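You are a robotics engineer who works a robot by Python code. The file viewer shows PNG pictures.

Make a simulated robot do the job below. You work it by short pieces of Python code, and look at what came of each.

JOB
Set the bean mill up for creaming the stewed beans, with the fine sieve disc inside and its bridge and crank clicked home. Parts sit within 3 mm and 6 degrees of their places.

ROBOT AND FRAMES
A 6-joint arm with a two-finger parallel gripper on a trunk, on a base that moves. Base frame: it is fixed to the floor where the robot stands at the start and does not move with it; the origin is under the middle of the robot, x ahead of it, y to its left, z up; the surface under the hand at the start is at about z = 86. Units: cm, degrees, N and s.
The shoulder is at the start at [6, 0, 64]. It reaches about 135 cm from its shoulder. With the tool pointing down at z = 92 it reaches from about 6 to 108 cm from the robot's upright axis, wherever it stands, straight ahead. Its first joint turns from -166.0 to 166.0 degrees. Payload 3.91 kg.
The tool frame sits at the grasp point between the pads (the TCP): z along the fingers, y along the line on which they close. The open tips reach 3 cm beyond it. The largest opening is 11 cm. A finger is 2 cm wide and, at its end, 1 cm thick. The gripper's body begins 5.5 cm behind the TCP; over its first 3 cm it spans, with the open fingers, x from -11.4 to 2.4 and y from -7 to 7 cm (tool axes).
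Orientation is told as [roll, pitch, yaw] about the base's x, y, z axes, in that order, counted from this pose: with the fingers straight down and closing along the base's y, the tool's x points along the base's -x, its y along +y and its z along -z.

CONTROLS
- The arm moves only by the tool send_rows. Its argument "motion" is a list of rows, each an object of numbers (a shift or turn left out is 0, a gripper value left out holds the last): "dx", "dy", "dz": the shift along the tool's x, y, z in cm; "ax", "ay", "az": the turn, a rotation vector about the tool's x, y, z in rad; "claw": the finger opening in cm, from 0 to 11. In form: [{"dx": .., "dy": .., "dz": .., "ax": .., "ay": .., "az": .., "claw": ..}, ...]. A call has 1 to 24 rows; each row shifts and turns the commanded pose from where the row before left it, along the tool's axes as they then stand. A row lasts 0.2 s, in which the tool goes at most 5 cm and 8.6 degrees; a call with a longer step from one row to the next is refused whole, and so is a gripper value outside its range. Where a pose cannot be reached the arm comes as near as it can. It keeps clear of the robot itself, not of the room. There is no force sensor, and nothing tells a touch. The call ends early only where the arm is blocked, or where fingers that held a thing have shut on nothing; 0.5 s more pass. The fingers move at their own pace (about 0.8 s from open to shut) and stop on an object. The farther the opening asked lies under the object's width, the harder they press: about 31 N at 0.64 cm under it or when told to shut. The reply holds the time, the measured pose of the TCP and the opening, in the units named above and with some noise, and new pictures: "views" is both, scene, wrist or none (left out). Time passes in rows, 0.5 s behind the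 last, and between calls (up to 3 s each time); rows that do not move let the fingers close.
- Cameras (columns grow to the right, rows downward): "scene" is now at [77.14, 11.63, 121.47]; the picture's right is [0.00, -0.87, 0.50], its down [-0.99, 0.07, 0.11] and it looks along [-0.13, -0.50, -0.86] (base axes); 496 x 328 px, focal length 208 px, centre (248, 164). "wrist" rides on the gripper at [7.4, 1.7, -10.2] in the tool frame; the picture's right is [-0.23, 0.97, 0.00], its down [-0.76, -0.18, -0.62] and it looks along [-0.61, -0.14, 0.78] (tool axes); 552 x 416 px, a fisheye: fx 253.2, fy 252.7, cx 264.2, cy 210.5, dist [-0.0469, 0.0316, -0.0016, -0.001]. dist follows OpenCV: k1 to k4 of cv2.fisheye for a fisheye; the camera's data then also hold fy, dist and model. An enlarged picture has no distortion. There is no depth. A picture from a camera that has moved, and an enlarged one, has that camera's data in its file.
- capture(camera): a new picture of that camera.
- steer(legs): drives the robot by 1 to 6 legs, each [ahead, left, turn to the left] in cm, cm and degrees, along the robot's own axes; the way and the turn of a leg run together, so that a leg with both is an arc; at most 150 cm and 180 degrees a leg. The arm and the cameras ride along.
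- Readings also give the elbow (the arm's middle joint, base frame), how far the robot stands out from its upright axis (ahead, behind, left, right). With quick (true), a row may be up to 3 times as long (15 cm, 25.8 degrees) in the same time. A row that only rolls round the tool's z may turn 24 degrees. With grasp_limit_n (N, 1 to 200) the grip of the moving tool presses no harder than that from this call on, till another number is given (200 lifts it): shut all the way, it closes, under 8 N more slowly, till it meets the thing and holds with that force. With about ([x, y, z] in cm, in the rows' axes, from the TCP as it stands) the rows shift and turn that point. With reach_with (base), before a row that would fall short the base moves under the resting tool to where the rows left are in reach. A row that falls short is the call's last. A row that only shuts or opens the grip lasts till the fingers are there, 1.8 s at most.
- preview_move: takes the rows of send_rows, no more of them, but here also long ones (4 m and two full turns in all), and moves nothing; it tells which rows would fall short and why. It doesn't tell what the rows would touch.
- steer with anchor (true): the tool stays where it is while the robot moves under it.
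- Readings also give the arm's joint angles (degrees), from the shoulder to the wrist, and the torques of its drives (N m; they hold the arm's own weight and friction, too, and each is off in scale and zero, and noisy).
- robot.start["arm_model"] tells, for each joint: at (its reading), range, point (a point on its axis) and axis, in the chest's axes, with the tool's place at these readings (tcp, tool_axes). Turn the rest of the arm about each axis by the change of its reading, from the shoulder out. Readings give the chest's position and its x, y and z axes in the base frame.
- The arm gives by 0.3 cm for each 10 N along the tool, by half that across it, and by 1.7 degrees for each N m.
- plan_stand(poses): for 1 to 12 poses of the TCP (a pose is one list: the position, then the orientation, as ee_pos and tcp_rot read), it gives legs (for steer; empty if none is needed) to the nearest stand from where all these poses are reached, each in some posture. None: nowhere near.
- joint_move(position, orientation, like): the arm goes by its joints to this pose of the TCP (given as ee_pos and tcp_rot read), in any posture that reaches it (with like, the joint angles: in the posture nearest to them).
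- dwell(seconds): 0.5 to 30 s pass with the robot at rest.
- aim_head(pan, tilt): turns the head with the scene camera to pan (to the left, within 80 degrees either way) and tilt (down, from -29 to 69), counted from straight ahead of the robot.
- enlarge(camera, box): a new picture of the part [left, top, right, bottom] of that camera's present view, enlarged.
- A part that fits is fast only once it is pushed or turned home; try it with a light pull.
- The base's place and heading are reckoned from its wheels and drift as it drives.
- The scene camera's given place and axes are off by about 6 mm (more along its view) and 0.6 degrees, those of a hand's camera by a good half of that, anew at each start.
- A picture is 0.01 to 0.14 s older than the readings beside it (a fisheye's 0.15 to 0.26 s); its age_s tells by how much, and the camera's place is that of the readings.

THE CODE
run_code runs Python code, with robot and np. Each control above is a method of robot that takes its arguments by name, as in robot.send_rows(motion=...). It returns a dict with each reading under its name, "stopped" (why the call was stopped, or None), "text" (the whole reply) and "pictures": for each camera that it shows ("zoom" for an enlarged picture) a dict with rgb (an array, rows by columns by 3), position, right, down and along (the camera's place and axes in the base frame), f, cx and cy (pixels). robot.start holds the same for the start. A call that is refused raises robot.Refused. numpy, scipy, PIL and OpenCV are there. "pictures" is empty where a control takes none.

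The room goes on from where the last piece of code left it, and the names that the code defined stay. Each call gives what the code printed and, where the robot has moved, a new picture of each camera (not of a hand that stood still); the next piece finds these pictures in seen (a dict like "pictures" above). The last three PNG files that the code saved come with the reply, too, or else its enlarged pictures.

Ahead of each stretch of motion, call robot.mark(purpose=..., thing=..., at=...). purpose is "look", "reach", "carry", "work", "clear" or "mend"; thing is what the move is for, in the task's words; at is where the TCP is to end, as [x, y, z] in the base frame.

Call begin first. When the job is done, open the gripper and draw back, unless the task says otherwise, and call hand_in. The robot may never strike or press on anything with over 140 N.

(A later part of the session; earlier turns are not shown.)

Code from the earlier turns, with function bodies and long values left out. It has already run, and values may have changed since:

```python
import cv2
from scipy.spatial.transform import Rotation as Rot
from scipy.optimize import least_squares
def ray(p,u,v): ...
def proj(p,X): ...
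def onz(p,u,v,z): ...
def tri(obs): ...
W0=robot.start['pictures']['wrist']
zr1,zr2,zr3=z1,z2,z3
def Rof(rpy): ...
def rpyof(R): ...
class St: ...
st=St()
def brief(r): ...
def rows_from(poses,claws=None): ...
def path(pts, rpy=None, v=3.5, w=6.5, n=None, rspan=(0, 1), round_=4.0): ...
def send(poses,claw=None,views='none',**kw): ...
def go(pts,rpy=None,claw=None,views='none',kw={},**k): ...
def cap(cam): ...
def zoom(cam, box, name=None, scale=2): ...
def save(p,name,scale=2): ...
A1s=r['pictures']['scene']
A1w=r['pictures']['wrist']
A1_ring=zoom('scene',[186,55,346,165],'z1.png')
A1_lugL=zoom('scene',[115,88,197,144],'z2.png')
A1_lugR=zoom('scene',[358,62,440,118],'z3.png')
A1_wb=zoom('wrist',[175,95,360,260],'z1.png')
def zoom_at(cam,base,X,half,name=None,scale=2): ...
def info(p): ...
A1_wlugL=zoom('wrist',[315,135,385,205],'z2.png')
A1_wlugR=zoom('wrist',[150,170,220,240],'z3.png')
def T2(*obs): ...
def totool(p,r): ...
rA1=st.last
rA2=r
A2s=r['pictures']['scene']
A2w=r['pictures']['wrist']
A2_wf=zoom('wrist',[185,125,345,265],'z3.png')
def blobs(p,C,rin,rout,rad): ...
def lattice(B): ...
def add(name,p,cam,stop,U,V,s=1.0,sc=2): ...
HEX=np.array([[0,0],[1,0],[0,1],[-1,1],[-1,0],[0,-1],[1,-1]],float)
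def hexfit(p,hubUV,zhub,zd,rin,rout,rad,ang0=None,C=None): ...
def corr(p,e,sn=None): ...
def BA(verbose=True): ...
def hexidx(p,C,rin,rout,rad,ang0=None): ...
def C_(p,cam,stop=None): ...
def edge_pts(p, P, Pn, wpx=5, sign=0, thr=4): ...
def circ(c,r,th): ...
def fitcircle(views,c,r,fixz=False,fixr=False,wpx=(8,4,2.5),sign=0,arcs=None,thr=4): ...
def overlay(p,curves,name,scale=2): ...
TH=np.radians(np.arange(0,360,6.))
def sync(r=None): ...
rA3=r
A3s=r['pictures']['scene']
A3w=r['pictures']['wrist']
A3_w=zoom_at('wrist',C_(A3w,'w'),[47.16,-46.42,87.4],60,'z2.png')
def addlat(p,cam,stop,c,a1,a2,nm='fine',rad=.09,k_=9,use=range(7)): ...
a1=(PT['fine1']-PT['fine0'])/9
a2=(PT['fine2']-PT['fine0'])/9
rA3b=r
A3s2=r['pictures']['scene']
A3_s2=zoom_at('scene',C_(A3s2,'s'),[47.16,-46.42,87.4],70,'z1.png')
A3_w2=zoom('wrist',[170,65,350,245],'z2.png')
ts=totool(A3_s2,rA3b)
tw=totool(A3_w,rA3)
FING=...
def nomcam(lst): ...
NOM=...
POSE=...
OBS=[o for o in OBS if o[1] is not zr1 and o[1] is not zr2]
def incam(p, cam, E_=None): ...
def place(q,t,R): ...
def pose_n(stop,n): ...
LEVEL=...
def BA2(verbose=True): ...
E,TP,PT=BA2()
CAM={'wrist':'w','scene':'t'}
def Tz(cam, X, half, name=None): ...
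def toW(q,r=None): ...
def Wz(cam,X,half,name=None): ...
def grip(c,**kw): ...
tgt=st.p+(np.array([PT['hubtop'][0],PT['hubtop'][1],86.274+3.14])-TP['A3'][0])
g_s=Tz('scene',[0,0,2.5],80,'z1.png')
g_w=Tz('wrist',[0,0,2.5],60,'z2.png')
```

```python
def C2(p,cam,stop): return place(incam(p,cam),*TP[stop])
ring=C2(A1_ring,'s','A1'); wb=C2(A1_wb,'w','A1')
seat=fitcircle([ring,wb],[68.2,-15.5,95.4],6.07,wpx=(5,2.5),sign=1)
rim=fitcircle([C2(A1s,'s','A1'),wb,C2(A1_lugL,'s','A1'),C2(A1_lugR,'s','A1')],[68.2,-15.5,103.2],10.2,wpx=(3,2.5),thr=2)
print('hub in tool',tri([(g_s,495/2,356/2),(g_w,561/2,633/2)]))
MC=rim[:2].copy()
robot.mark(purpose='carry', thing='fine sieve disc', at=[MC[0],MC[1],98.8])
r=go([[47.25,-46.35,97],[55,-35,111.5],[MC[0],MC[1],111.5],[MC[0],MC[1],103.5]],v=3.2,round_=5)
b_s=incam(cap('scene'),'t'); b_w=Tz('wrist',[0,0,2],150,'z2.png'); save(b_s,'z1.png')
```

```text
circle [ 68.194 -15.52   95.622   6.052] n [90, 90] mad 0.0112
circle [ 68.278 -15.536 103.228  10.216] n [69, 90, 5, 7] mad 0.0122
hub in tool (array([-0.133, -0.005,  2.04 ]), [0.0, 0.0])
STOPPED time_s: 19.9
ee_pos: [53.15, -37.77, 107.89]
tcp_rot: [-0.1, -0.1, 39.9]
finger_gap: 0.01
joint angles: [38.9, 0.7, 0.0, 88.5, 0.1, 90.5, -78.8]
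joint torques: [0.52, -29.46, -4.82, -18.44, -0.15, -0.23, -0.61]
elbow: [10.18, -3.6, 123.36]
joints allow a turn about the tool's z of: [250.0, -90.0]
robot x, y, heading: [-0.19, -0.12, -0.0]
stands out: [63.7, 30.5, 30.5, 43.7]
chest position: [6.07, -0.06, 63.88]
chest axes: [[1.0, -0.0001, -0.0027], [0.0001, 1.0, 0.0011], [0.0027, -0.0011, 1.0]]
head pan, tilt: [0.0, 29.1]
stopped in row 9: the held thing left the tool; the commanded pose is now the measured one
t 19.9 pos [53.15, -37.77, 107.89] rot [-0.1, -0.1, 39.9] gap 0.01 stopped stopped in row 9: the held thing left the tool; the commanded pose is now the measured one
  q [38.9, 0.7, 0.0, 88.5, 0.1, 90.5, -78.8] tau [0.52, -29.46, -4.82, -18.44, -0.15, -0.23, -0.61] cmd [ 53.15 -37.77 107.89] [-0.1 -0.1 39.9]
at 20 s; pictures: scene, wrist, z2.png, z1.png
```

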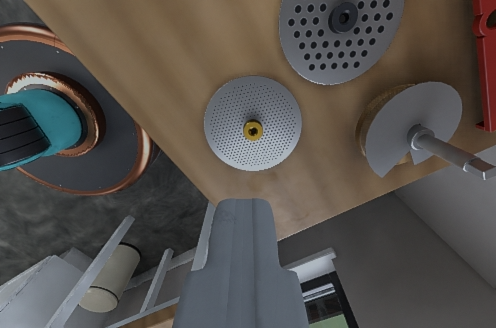

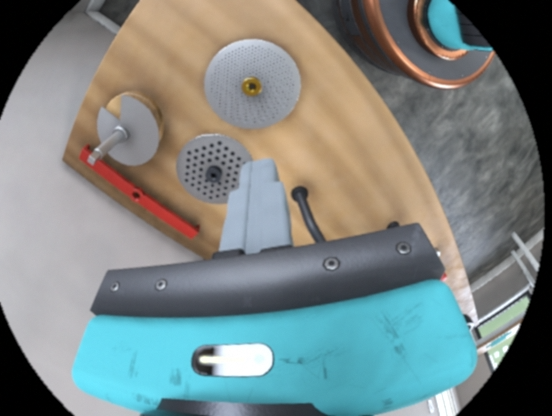

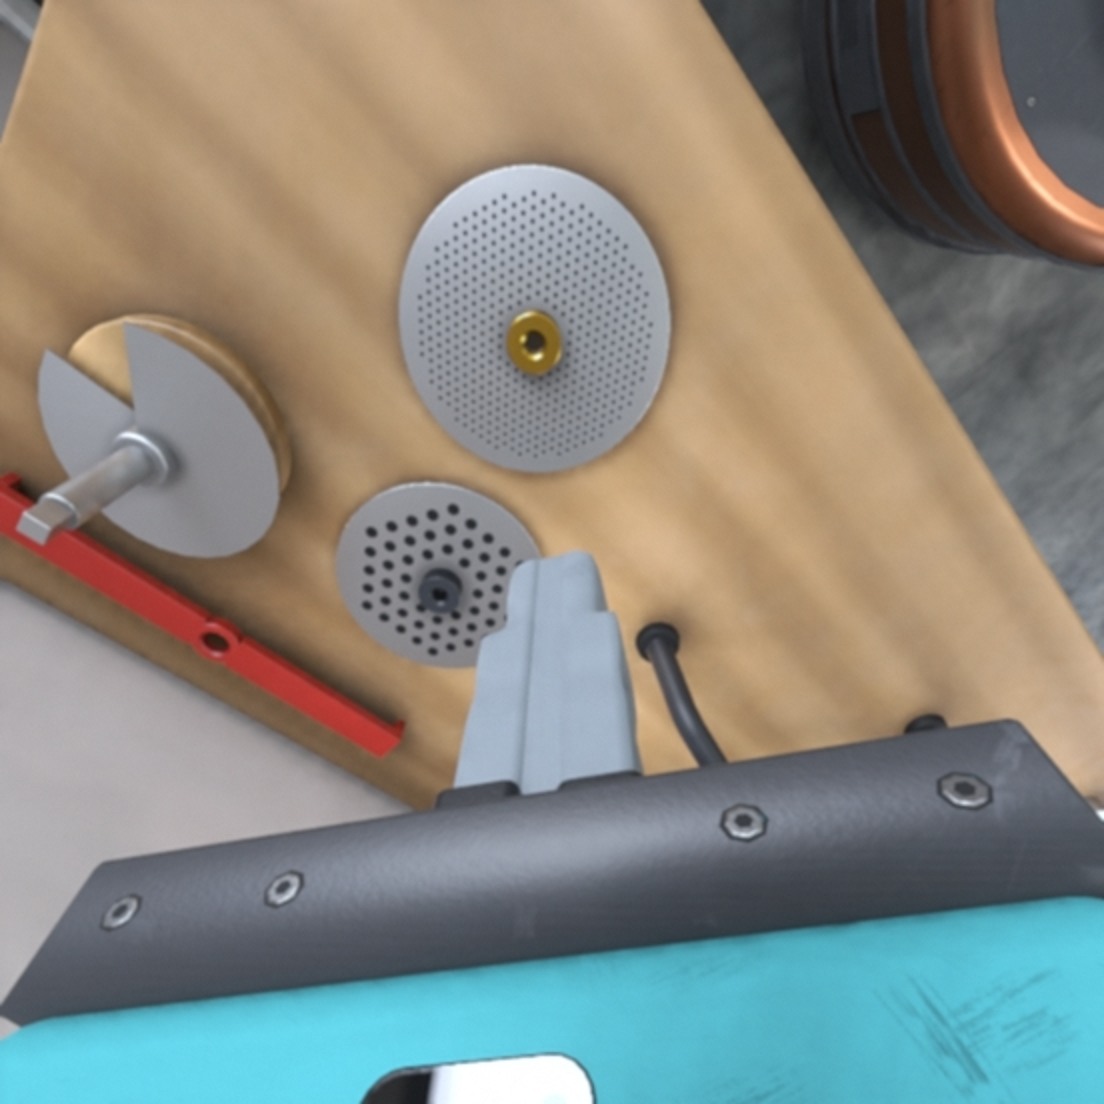

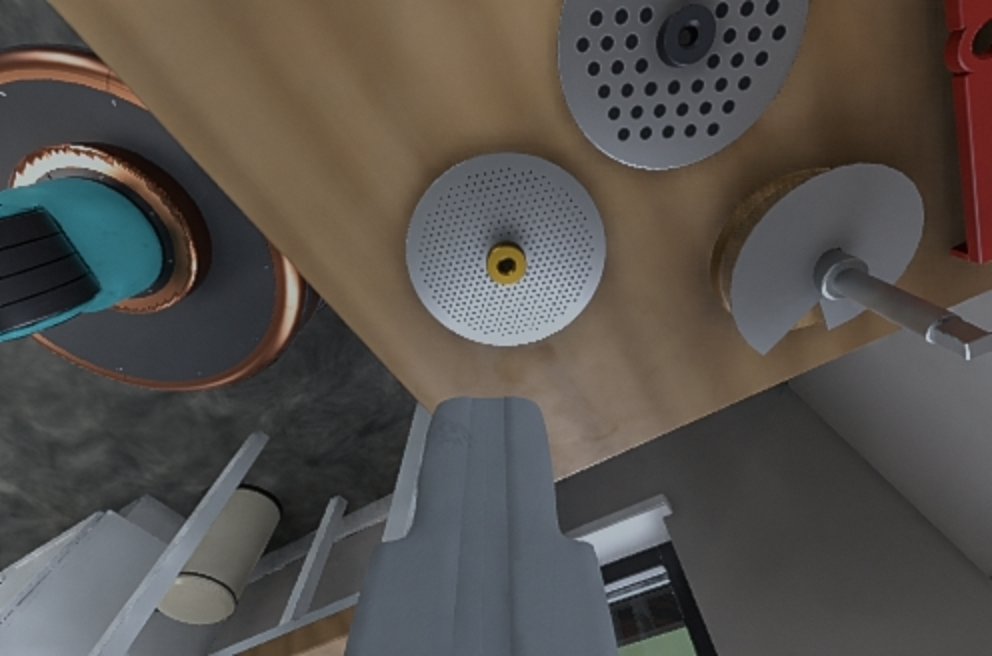

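```python
rA4=st.last; POSE['A4']=(np.array(rA4['ee_pos']),Rof(rA4['tcp_rot']))
c=onz(toW(b_s),506/2,266/2,87.44); print(c)
A4_ds=Wz('scene',c,56,'z1.png'); A4_dw=Wz('wrist',c,52)
A4_cs=Wz('scene',PT['coarse0'],60); A4_cw=Wz('wrist',PT['coarse0'],42)
A4_ss=Wz('scene',PT['shafttop'],28,'z2.png'); A4_sw=Wz('wrist',PT['shafttop'],25)
A4_bw=Wz('wrist',[74.3,-50,87.8],68,'z3.png'); A4_bs=Wz('scene',[72.5,-56,87.8],70)
V=[toW(A4_ds),toW(A4_dw)]
disc=fitcircle(V,[c[0],c[1],86.27],6.03)
hub=fitcircle(V,[disc[0],disc[1],87.44],1.16,wpx=(3,2.5))
def addlat2(p,cam,stop,nm='coarse',rad=.3,k_=3.5):
    c=PT[nm+'0']; a1=(PT[nm+'1']-c)/k_; a2=(PT[nm+'2']-c)/k_
    B=blobs(place(p,*POSE[stop]),c,1.2,5.2,rad); M=np.c_[a1[:2],a2[:2]]
    ij=np.linalg.solve(M,(B[:,2:]-c[:2]).T).T; I=np.round(ij); print('off',np.median(ij-I,0))
    H,m=cv2.findHomography(I,B[:,:2],cv2.RANSAC,0.7); print(len(B),m.sum())
    for k,uv in enumerate(cv2.perspectiveTransform(HEX[None]*k_,H)[0]): add(nm+'%d'%k,p,cam,stop,uv[0],uv[1],0.4,1)
addlat2(A4_cs,'t','A4'); addlat2(A4_cw,'w','A4')
```

```text
[ 51.538 -40.119  87.44 ]
circle [ 51.739 -40.029  86.33    6.076] n [81, 90] mad 0.0159
circle [ 51.735 -40.007  87.672   1.169] n [90, 90] mad 0.0254
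off [-0.074  0.173]
34 34
off [-0.024  0.113]
47 46
at 20 s; pictures: z1.png, z2.png, z3.png
```

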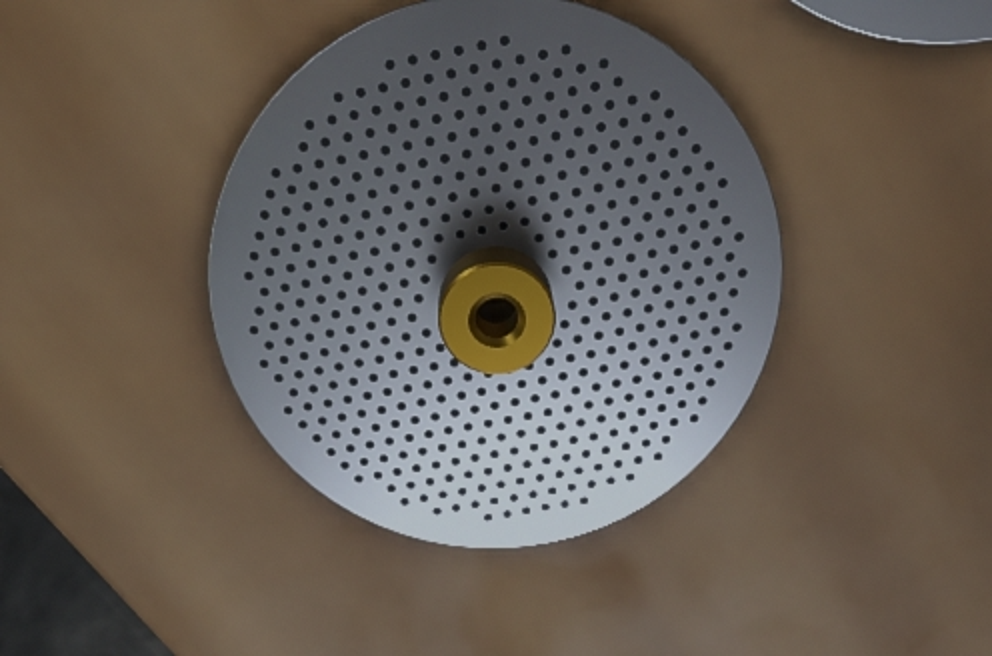

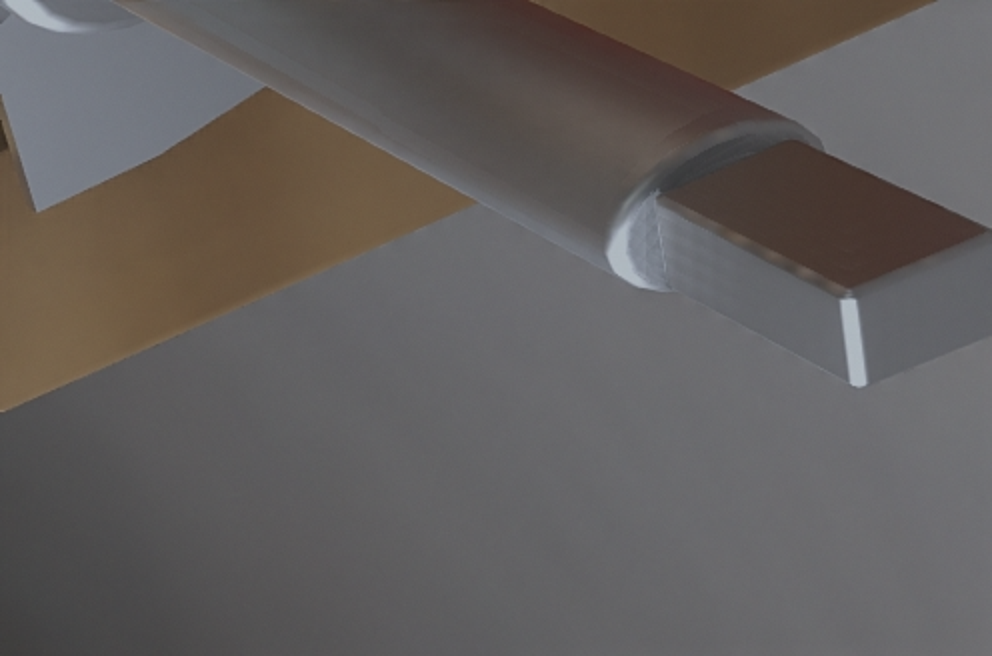

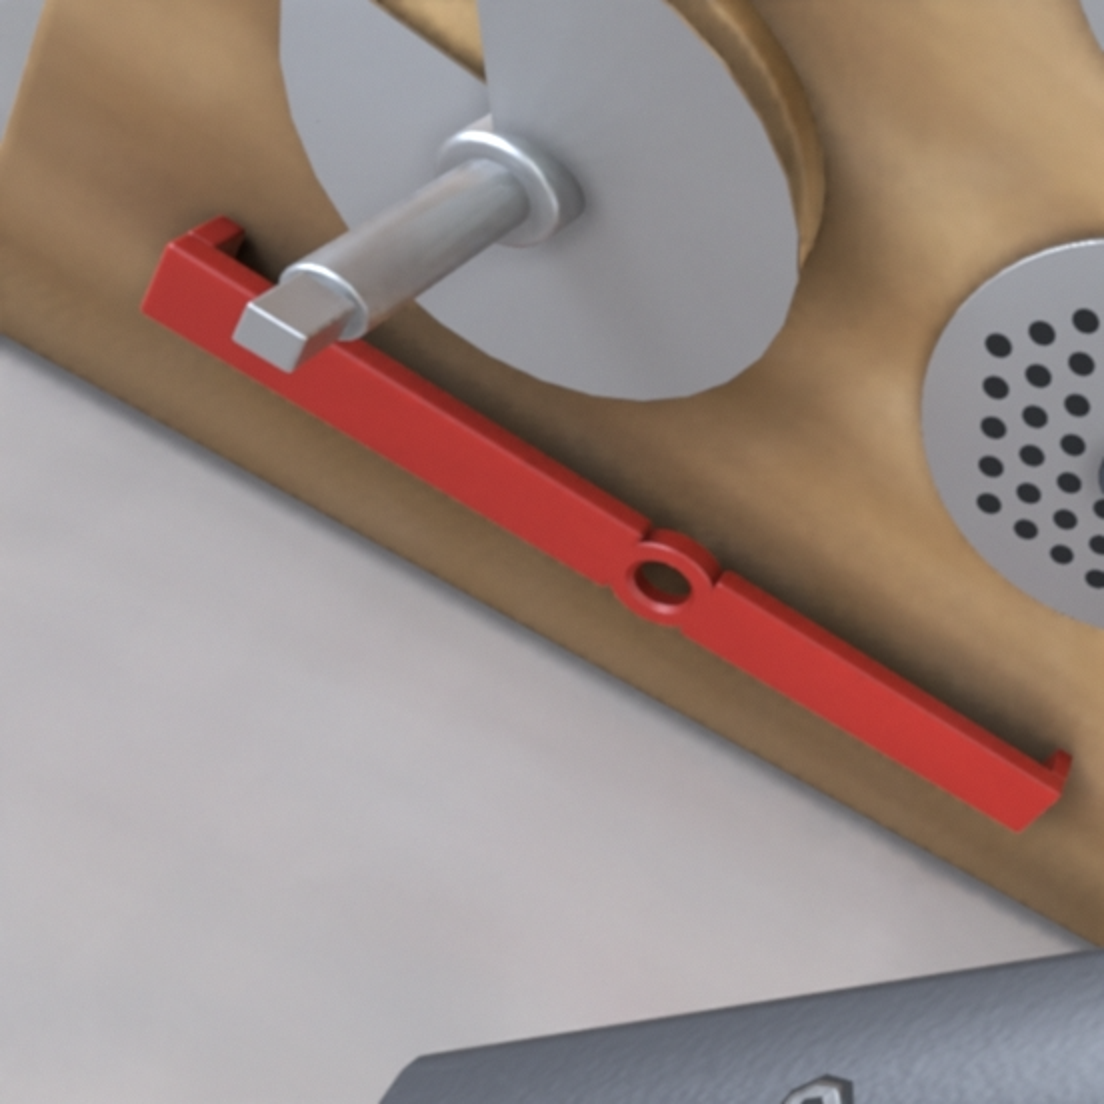

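```python
A4_ss2=incam(zoom('scene',[430,145,496,189]),'t')
robot.mark(purpose='mend', thing='fine sieve disc', at=[51.73,-40.1,89.3])
r=go([[51.75,-40.1,98],[51.75,-40.1,90.3]],rpy=[0,0,40],claw=4.2,v=3)
def meas_hub(z,name=True):
    global h_s,h_w
    h_s=Tz('scene',[0,0,z],80,'z1.png' if name else None); h_w=Tz('wrist',[0,0,z],60,'z2.png' if name else None)
    return fitcircle([h_s,h_w],[0,0,z],0.58,wpx=(10,6,3))
h=meas_hub(2.9)
overlay(h_s,[circ(h[:3],h[3],TH)],'z1.png'); overlay(h_w,[circ(h[:3],h[3],TH)],'z2.png')
```

```text
t 22.2 pos [51.72, -40.3, 90.11] rot [0.1, -0.2, 39.8] gap 4.21 stopped None
  q [41.6, 2.3, 0.0, 105.2, 0.3, 72.3, -81.6] tau [-1.44, -31.7, -4.65, -17.94, -0.15, -0.26, -0.52] cmd [ 51.75 -40.1   90.3 ] [ 0.  0. 40.]
circle [0.03  0.123 3.006 0.601] n [90, 34] mad 0.0023
at 22 s; pictures: scene, wrist, z1.png, z2.png
```

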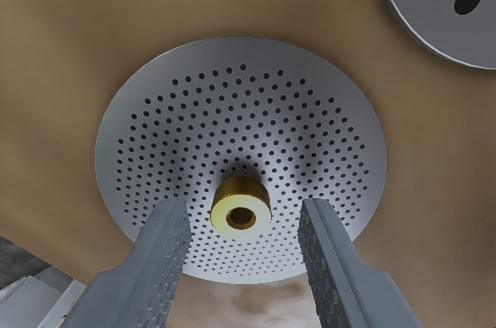

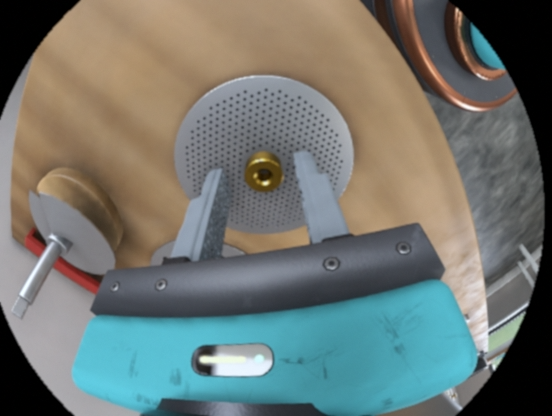

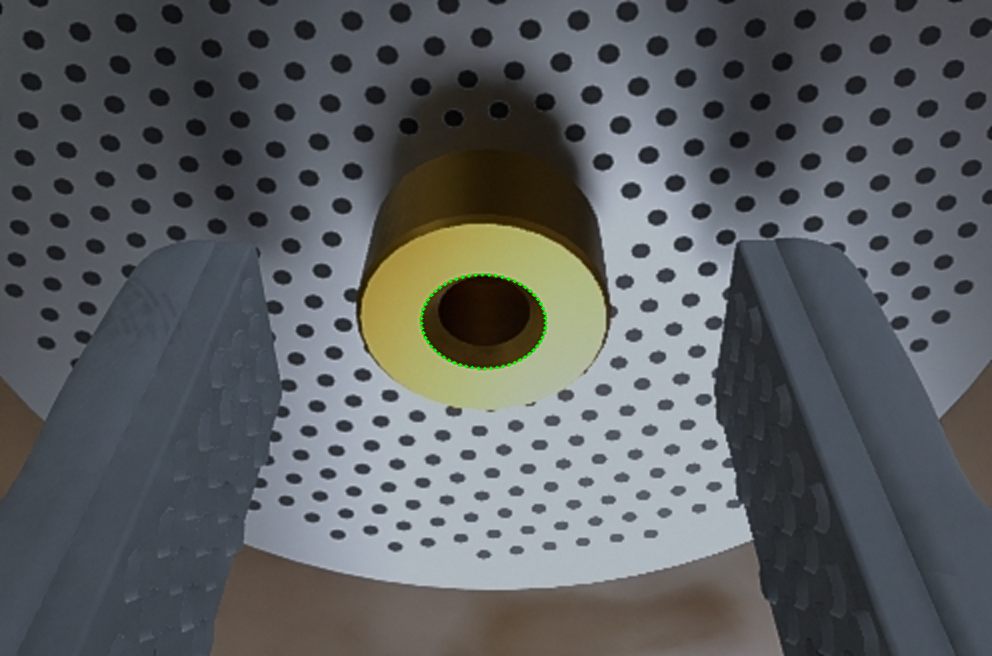

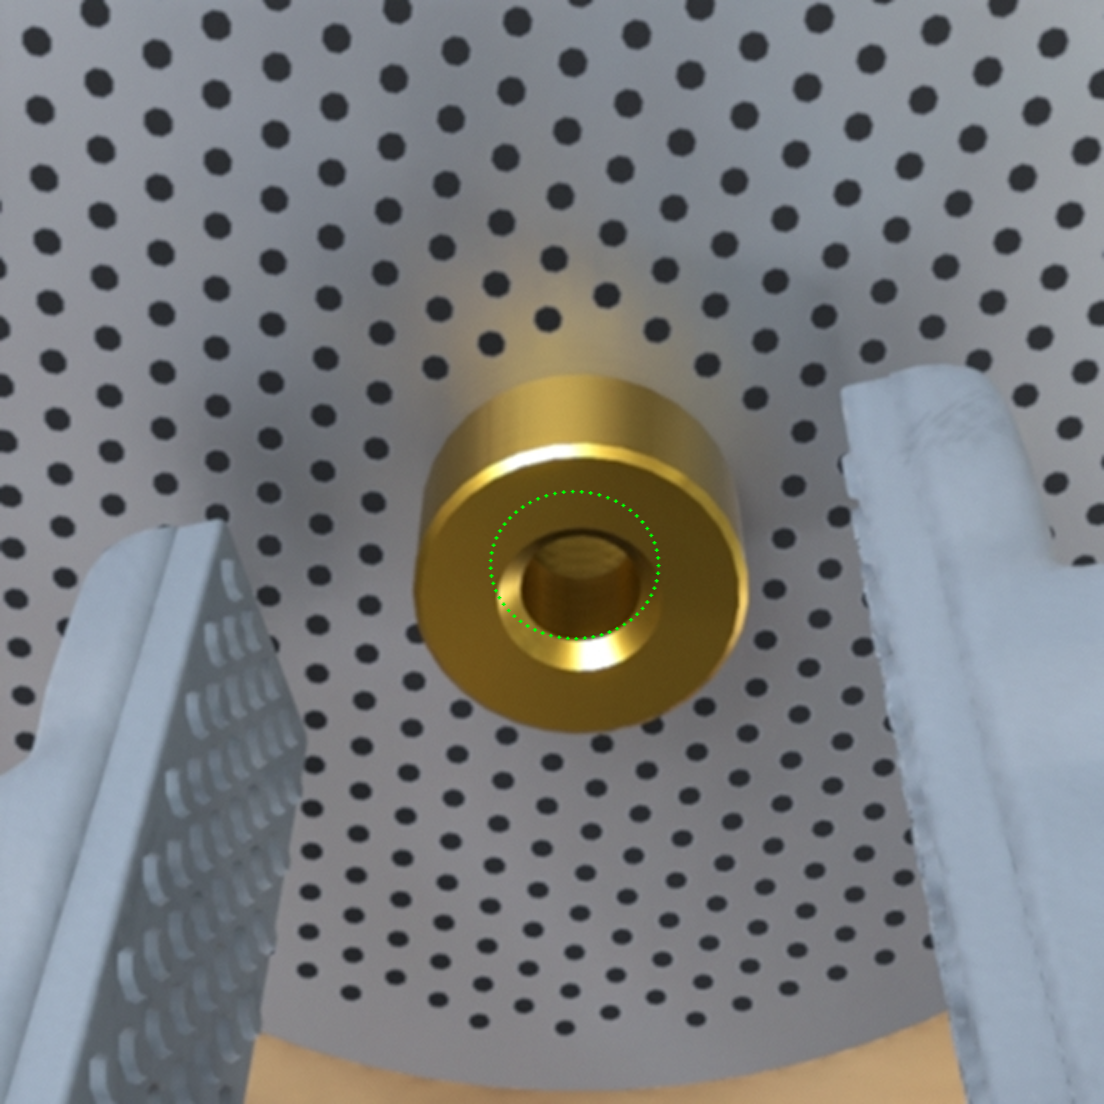

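```python
h,_=tri([(h_s,484/2,323/2),(h_w,581/2,601/2)]); print(h)
tgt=st.p+st.R@np.array([h[0],h[1],h[2]-1.86])
r=go(tgt,n=3)
r=robot.send_rows(motion=[{'claw':0},{},{}]); st.last=r; brief(r)
def hub_auto(z=2.0):
    global h_s,h_w
    h_s=Tz('scene',[0,0,2.5],80,'z1.png'); h_w=Tz('wrist',[0,0,2.5],60,'z2.png')
    return fitcircle([h_s,h_w],[0,0,z],1.17,wpx=(12,6,3),arcs=[np.arange(-60,61,4),np.arange(120,241,4)],fixr=True)
h1=hub_auto(1.9)
r=go(st.p+[0,0,2.0],n=4)
h2=hub_auto(1.9)
```

```text
[-0.148  0.12   2.822]
t 23.0 pos [51.71, -40.07, 89.36] rot [0.1, -0.2, 39.8] gap 4.21 stopped None
  q [41.3, 2.4, 0.0, 106.0, 0.3, 71.5, -81.3] tau [-1.55, -32.05, -4.5, -17.88, -0.05, -0.31, -0.57] cmd [ 51.786 -39.913  89.338] [ 0.  0. 40.]
t 23.9 pos [51.74, -40.08, 89.33] rot [0.1, -0.2, 39.8] gap 2.27 stopped None
  q [41.3, 2.4, 0.0, 106.0, 0.3, 71.5, -81.3] tau [-0.49, -31.71, -4.47, -17.25, -0.07, -0.13, -0.61] cmd [ 51.786 -39.913  89.338] [ 0.  0. 40.]
circle [ 0.037 -0.058  1.889  1.17 ] n [24, 21] mad 0.0175
t 25.2 pos [51.7, -40.06, 91.48] rot [0.2, -0.2, 39.8] gap 2.27 stopped None
  q [41.4, 2.0, 0.0, 104.3, 0.3, 73.7, -81.3] tau [-0.92, -32.98, -4.74, -18.77, -0.07, -0.21, -0.65] cmd [ 51.786 -39.913  91.338] [ 0.  0. 40.]
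circle [ 0.159 -0.019  1.885  1.17 ] n [20, 30] mad 0.008
at 25 s; pictures: scene, wrist, z1.png, z2.png
```

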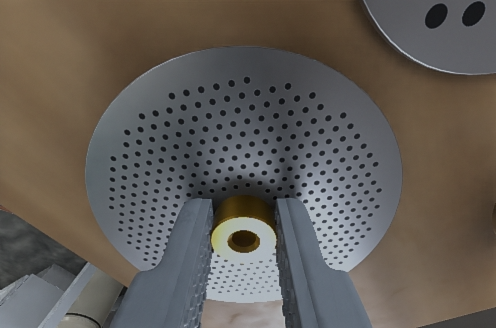

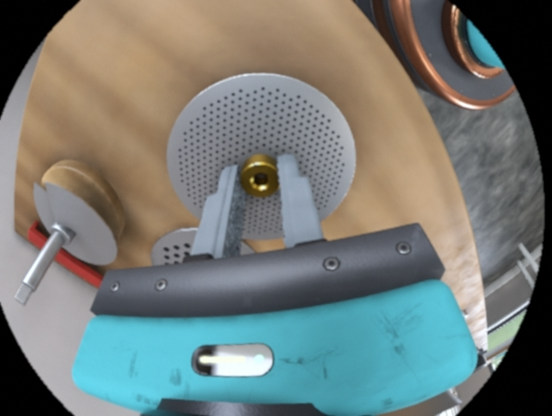

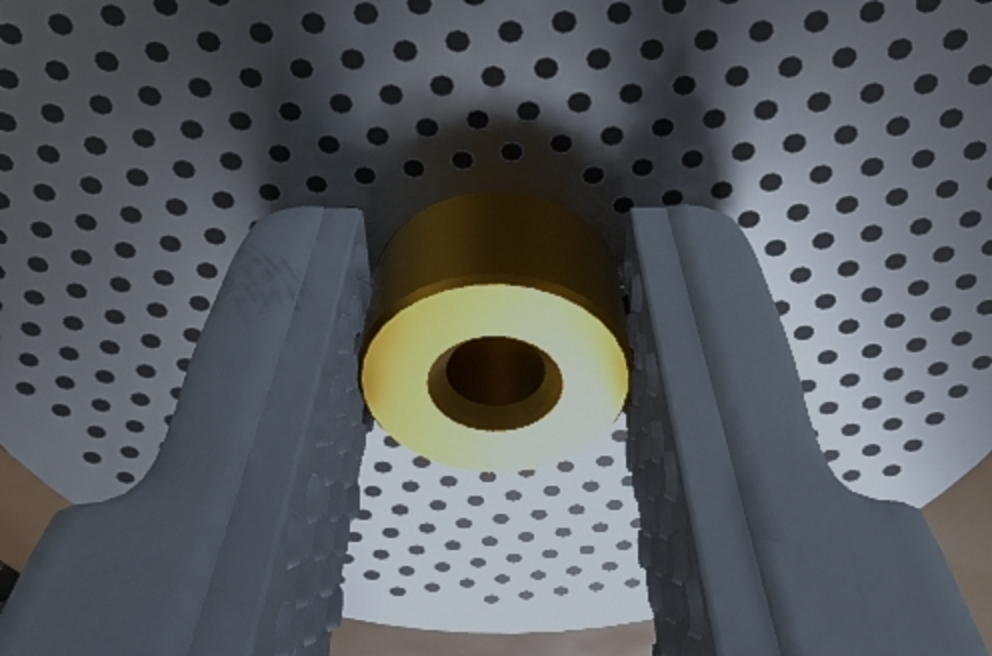

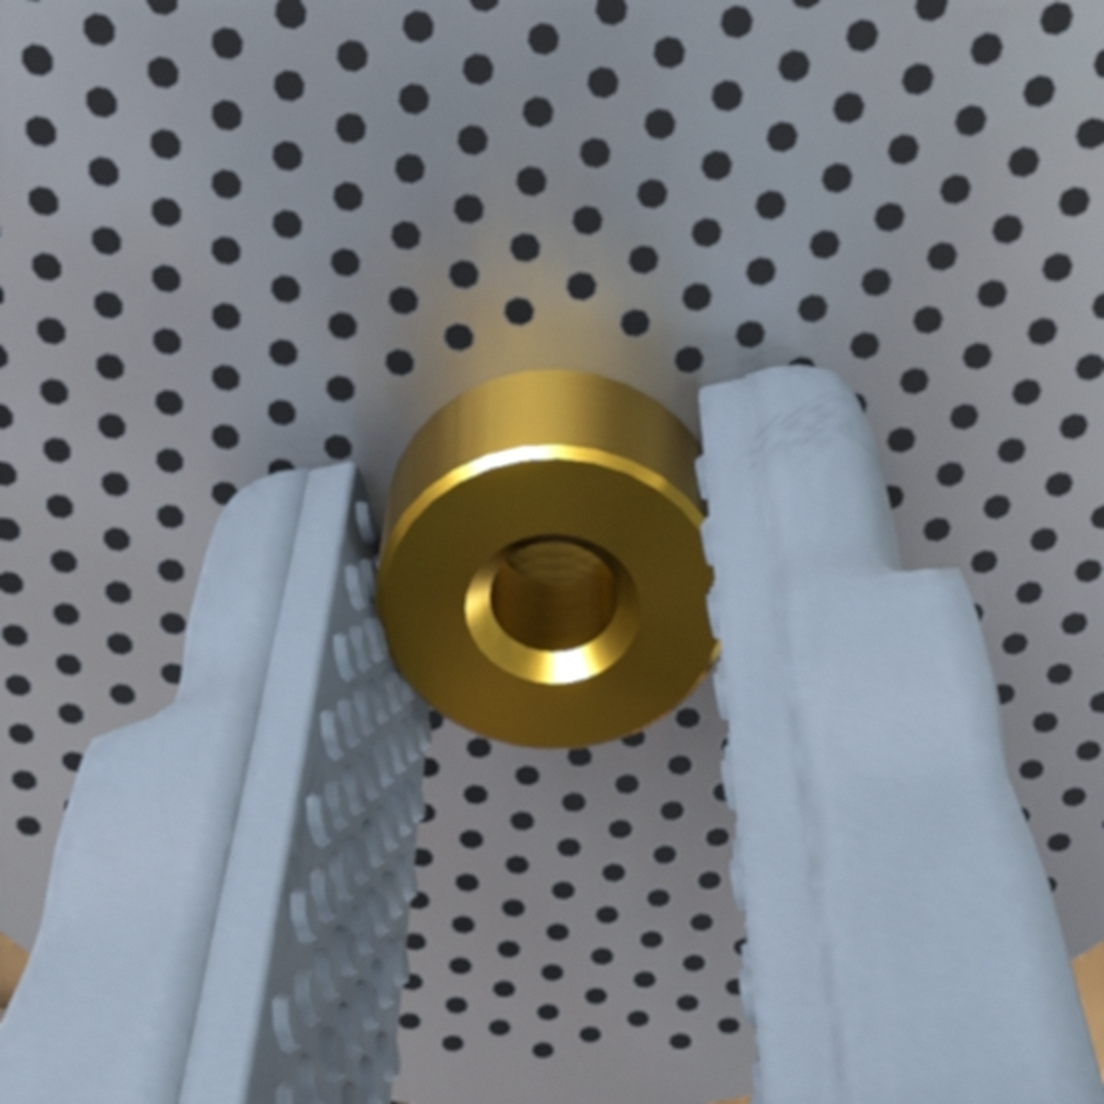

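```python
o_s,o_w=h_s,h_w
print(tri([(h_s,495/2,385/2),(h_w,552/2,611/2)]))
r=robot.dwell(seconds=1.0); st.last=r; brief(r)
h_s=Tz('scene',[0,0,2.5],80); h_w=Tz('wrist',[0,0,2.5],60)
def flow(a,b,mask=None):
    g0=cv2.cvtColor(a['rgb'],cv2.COLOR_RGB2GRAY); g1=cv2.cvtColor(b['rgb'],cv2.COLOR_RGB2GRAY)
    p0=cv2.goodFeaturesToTrack(g0,150,0.05,8,mask=mask); p1,s,_=cv2.calcOpticalFlowPyrLK(g0,g1,p0,None)
    d=(p1-p0)[s[:,0]>0,0]; return np.median(d,0),np.percentile(np.linalg.norm(d,axis=1),90)
print(flow(o_s,h_s),flow(o_w,h_w))
def disc_pose(p,z=3.05):
    B=blobs(p,np.array([0,0,z]),1.5,5.2,.09); pitch,ang=lattice(B)
    M=pitch*np.array([[np.cos(ang),np.cos(ang+np.pi/3)],[np.sin(ang),np.sin(ang+np.pi/3)]])
    ij=np.linalg.solve(M,B[:,2:].T).T; near=np.linalg.norm(B[:,2:],axis=1)<3
    off=np.angle(np.exp(2j*np.pi*ij[near]).mean(0))/2/np.pi; I=np.round(ij-off)
    H,m=cv2.findHomography(I,B[:,:2],cv2.RANSAC,0.7); m=m[:,0]>0
    X=np.c_[(I[m]+off)@M.T/pitch*0.451,np.zeros(m.sum())]
    ok,rv,tv=cv2.solvePnP(X,B[m,:2].copy(),np.array([[p['f'],0,p['cx']],[0,p['f'],p['cy']],[0,0,1]]),None)
    Rc=np.c_[p['right'],p['down'],p['along']]
    print('disc origin',Rc@tv[:,0]+p['position'],'normal',Rc@cv2.Rodrigues(rv)[0][:,2],m.sum())
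for p in (g_s,g_w,h_s,h_w): disc_pose(p)
```

```text
(array([ 0.111, -0.006,  1.943]), [0.0, 0.0])
t 26.2 pos [51.69, -40.06, 91.48] rot [0.2, -0.2, 39.8] gap 2.27 stopped None
  q [41.4, 2.0, 0.0, 104.3, 0.3, 73.7, -81.3] tau [-0.89, -32.06, -4.12, -18.77, -0.01, -0.16, -0.62] cmd [ 51.786 -39.913  91.338] [ 0.  0. 40.]
(array([-0.022, -0.005], dtype=float32), np.float32(0.046459887)) (array([-0.007, -0.017], dtype=float32), np.float32(0.117758915))
disc origin [0.132 0.004 3.187] normal [0.005 0.004 1.   ] 209
disc origin [-0.084 -0.02   3.192] normal [0.004 0.001 1.   ] 193
disc origin [0.064 0.002 3.109] normal [0.004 0.    1.   ] 210
disc origin [-0.043 -0.009  3.114] normal [ 0.003 -0.003  1.   ] 188
at 26 s; pictures: scene, wrist, 078_zoom.png, 079_zoom.png
```

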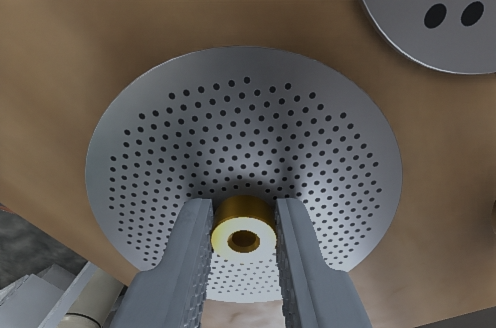

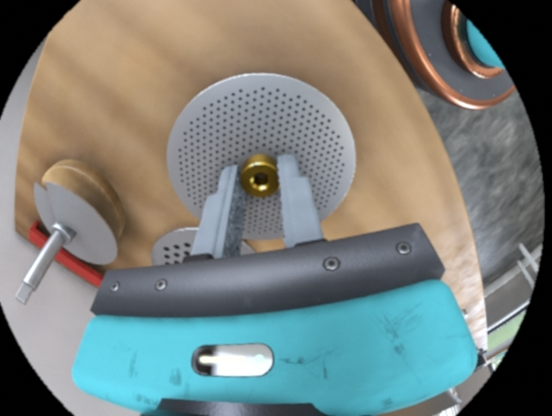

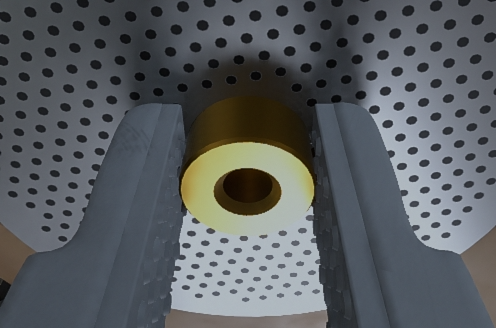

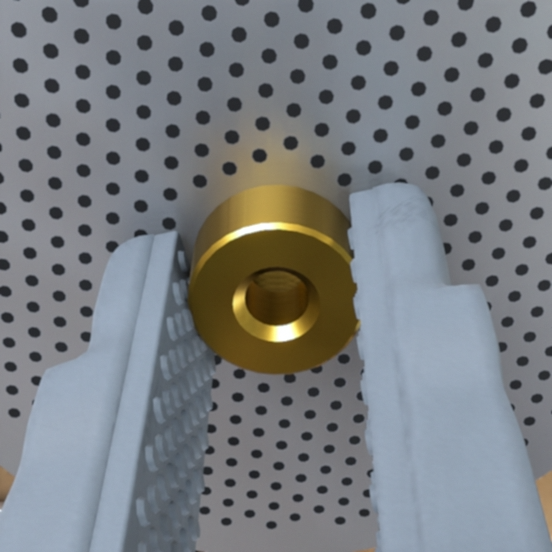

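```python
T=np.r_[MC,0]-Rof([0,0,40])@np.array([0.11,0,0])
robot.mark(purpose='carry', thing='fine sieve disc', at=[T[0],T[1],98.9])
r=go([[51.8,-39.9,99],[56.5,-33,110],[T[0],T[1],110],[T[0],T[1],103.5]],v=2.2,round_=4,claw=0)
b_s=incam(cap('scene'),'t'); b_w=Tz('wrist',[0,0,3],135,'z2.png'); save(b_s,'z1.png')
```

```text
t 31.4 pos [68.13, -15.64, 103.37] rot [0.2, -0.2, 39.8] gap 2.27 stopped None
  q [14.3, 4.1, 0.0, 89.3, 0.3, 86.4, -54.2] tau [-0.8, -35.82, -4.76, -19.51, -0.14, -0.35, -0.59] cmd [ 68.362 -15.465 103.5  ] [ 0.  0. 40.]
at 31 s; pictures: scene, wrist, z2.png, z1.png
```

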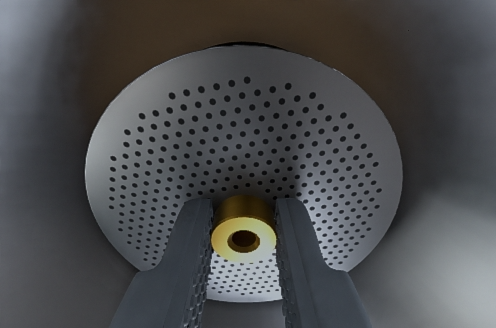

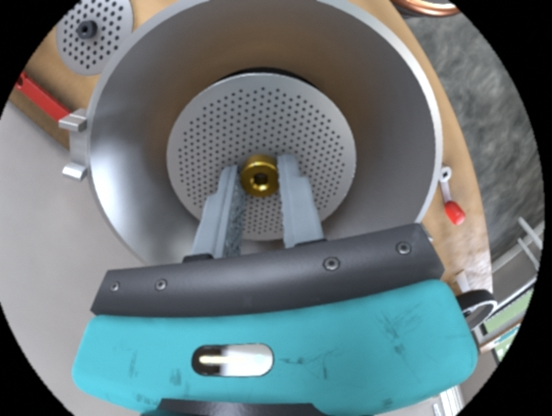

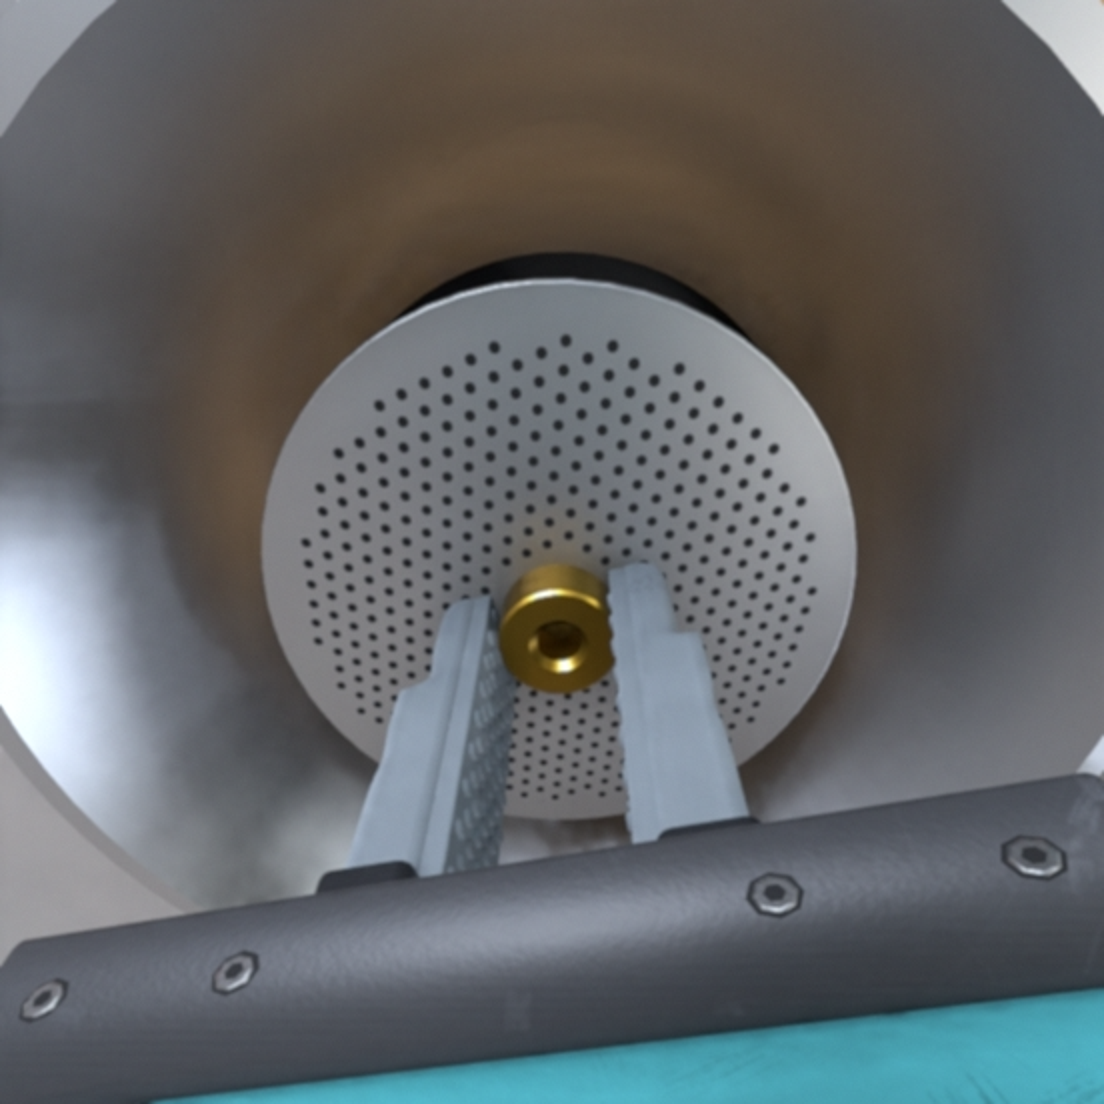

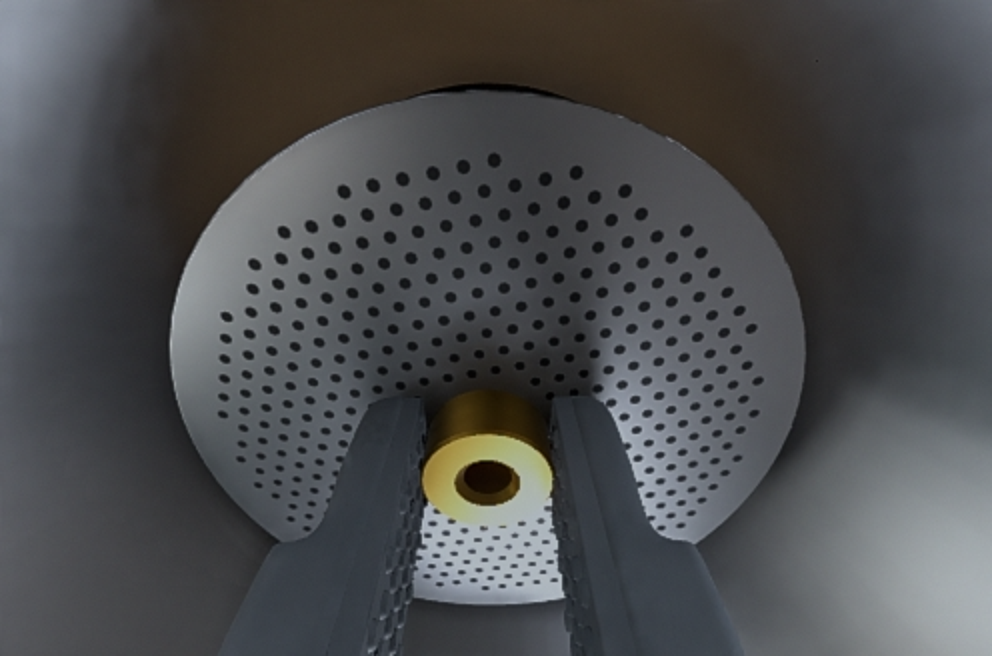

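```python
rB1=st.last
b_f=incam(cap('wrist'),'w')
B1_lug=Wz('wrist',[69.3,-26.4,103.6],48,'z3.png')
rim1=fitcircle([toW(b_f),toW(b_w),toW(B1_lug)],rim[:3],10.216,wpx=(5,3,2),fixr=True,arcs=[np.arange(110,340,3)]*3)
b_s2=Tz('scene',[-6,0,7.8],40)
seat1=fitcircle([toW(b_w),toW(b_s2)],[MC[0],MC[1],95.4],6.1,wpx=(4,3,2),sign=1,fixz=True,arcs=[np.arange(190,251,2),np.arange(25,56,2)],thr=2)
overlay(toW(b_f),[circ(rim1[:3],rim1[3],TH),circ(seat1[:3],seat1[3],TH)],'z1.png')
overlay(toW(b_s2),[circ(seat1[:3],seat1[3],TH)],'z2.png')
print('hub now',np.array(rB1['ee_pos'])+Rof(rB1['tcp_rot'])@np.array([.11,0,3.11]))
```

```text
circle [ 68.181 -15.538 103.019  10.216] n [65, 16, 22] mad 0.0065
circle [ 68.166 -15.528  95.4     6.139] n [29, 16] mad 0.0032
hub now [ 68.047 -15.695 100.26 ]
at 31 s; pictures: z3.png, z1.png, z2.png
```

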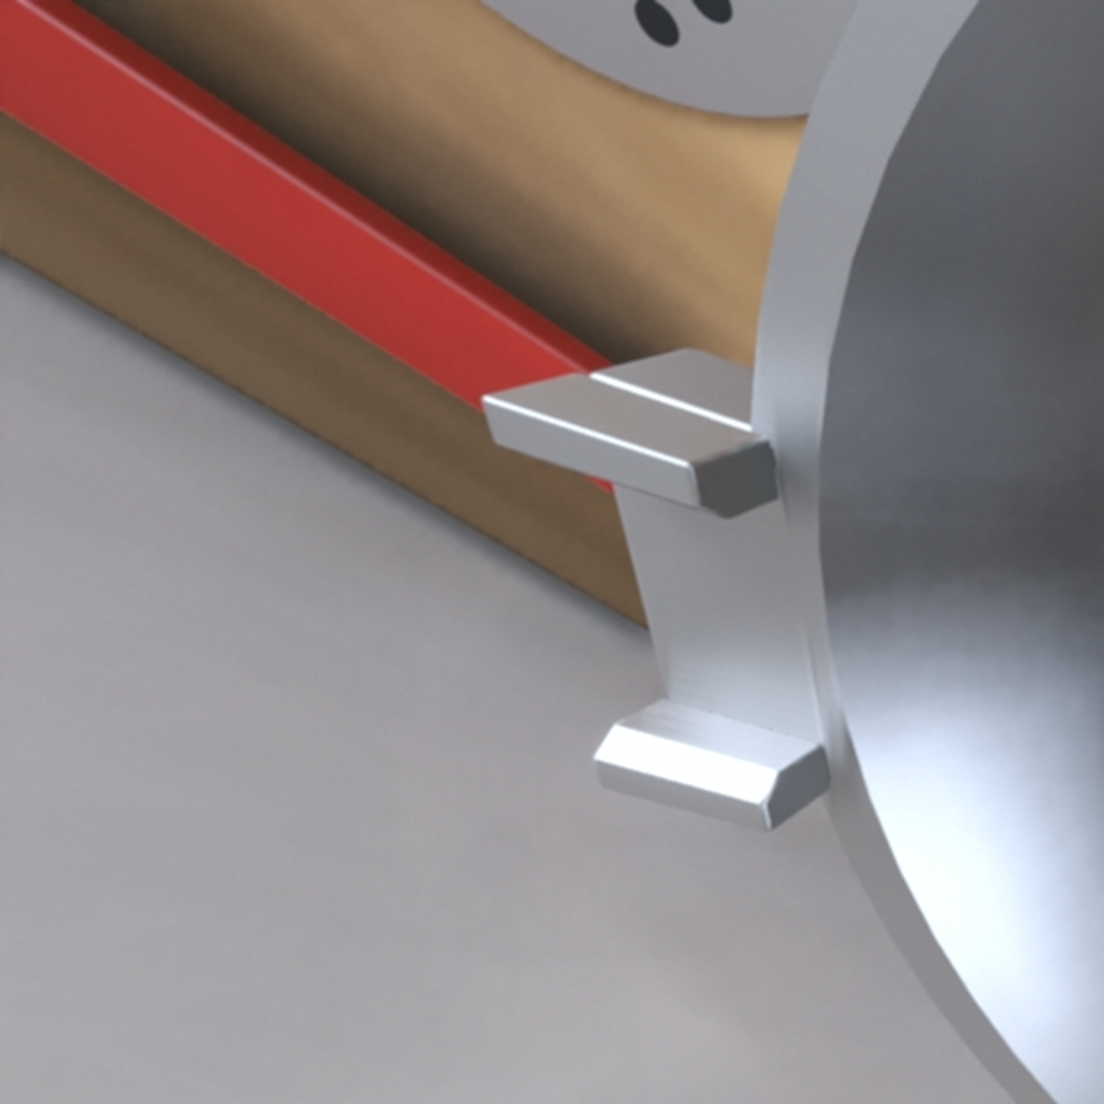

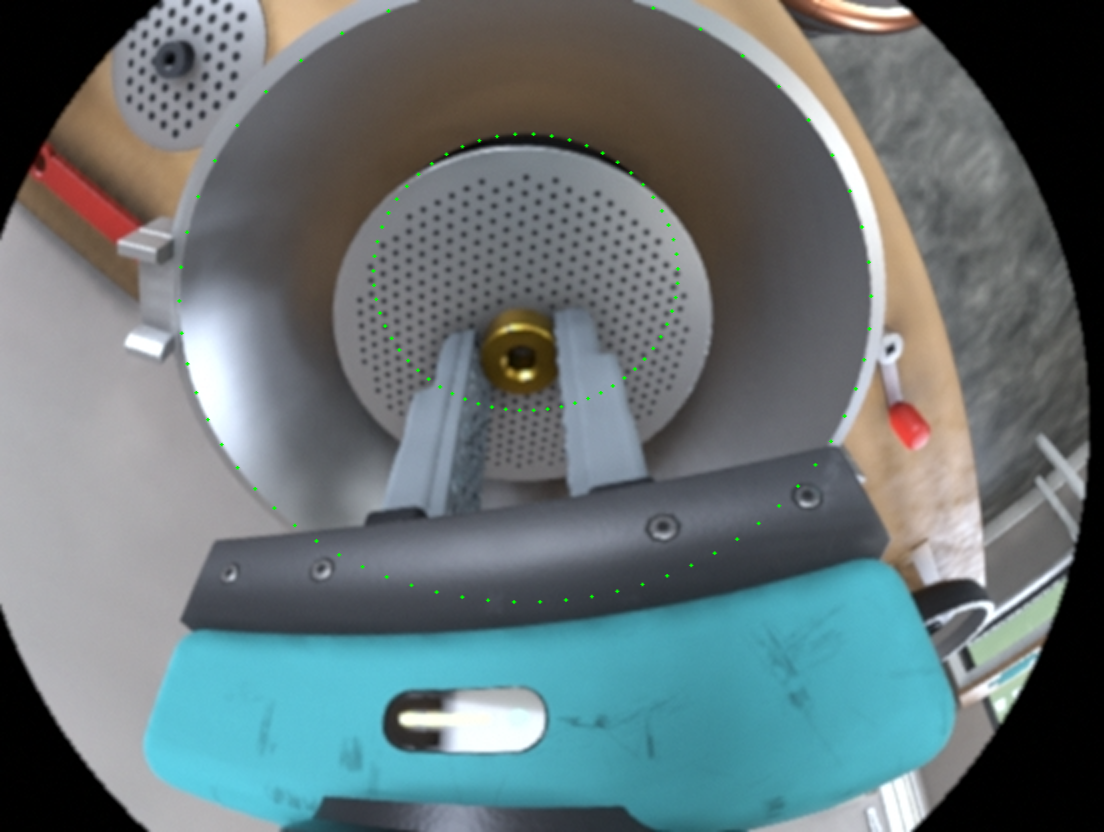

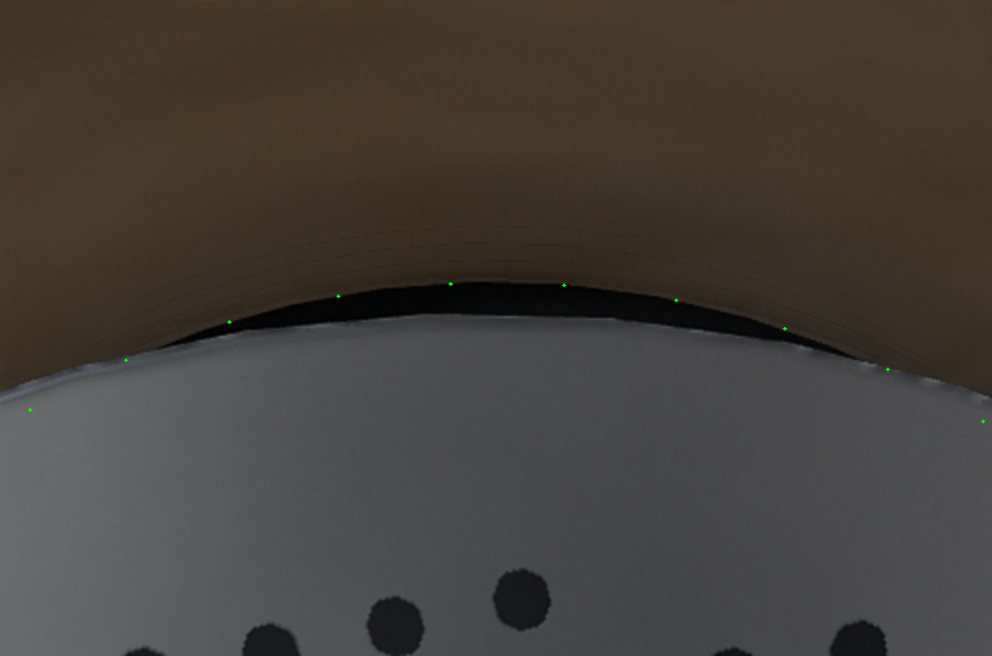

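```python
p0=st.p.copy()
r=go([p0+[0.12,0.16,-2],p0+[0.12,0.16,-4.75]],n=8,round_=1)
b_f=incam(cap('wrist'),'w'); b_w=Tz('wrist',[0,0,3],120,'z2.png'); b_s=incam(cap('scene'),'t'); save(b_s,'z1.png')
rim2=fitcircle([toW(b_f)],rim1[:3],10.216,wpx=(4,3,2),fixr=True,arcs=[np.arange(110,340,3)])
h_s=Tz('scene',[0,0,2.5],80); h_w=Tz('wrist',[0,0,2.5],60); print(flow(o_s,h_s),flow(o_w,h_w))
```

```text
t 33.3 pos [68.42, -15.49, 98.76] rot [0.2, -0.2, 39.8] gap 2.26 stopped None
  q [14.0, 4.2, 0.0, 93.9, 0.3, 81.7, -53.9] tau [-0.77, -35.02, -4.82, -19.45, -0.02, -0.3, -0.42] cmd [ 68.482 -15.305  98.75 ] [ 0.  0. 40.]
circle [ 68.386 -15.645 102.995  10.216] n [58] mad 0.007
(array([ -3.964, -26.816], dtype=float32), np.float32(261.11768)) (array([ 1.675, 23.937], dtype=float32), np.float32(317.4046))
at 33 s; pictures: scene, wrist, z2.png, z1.png
```

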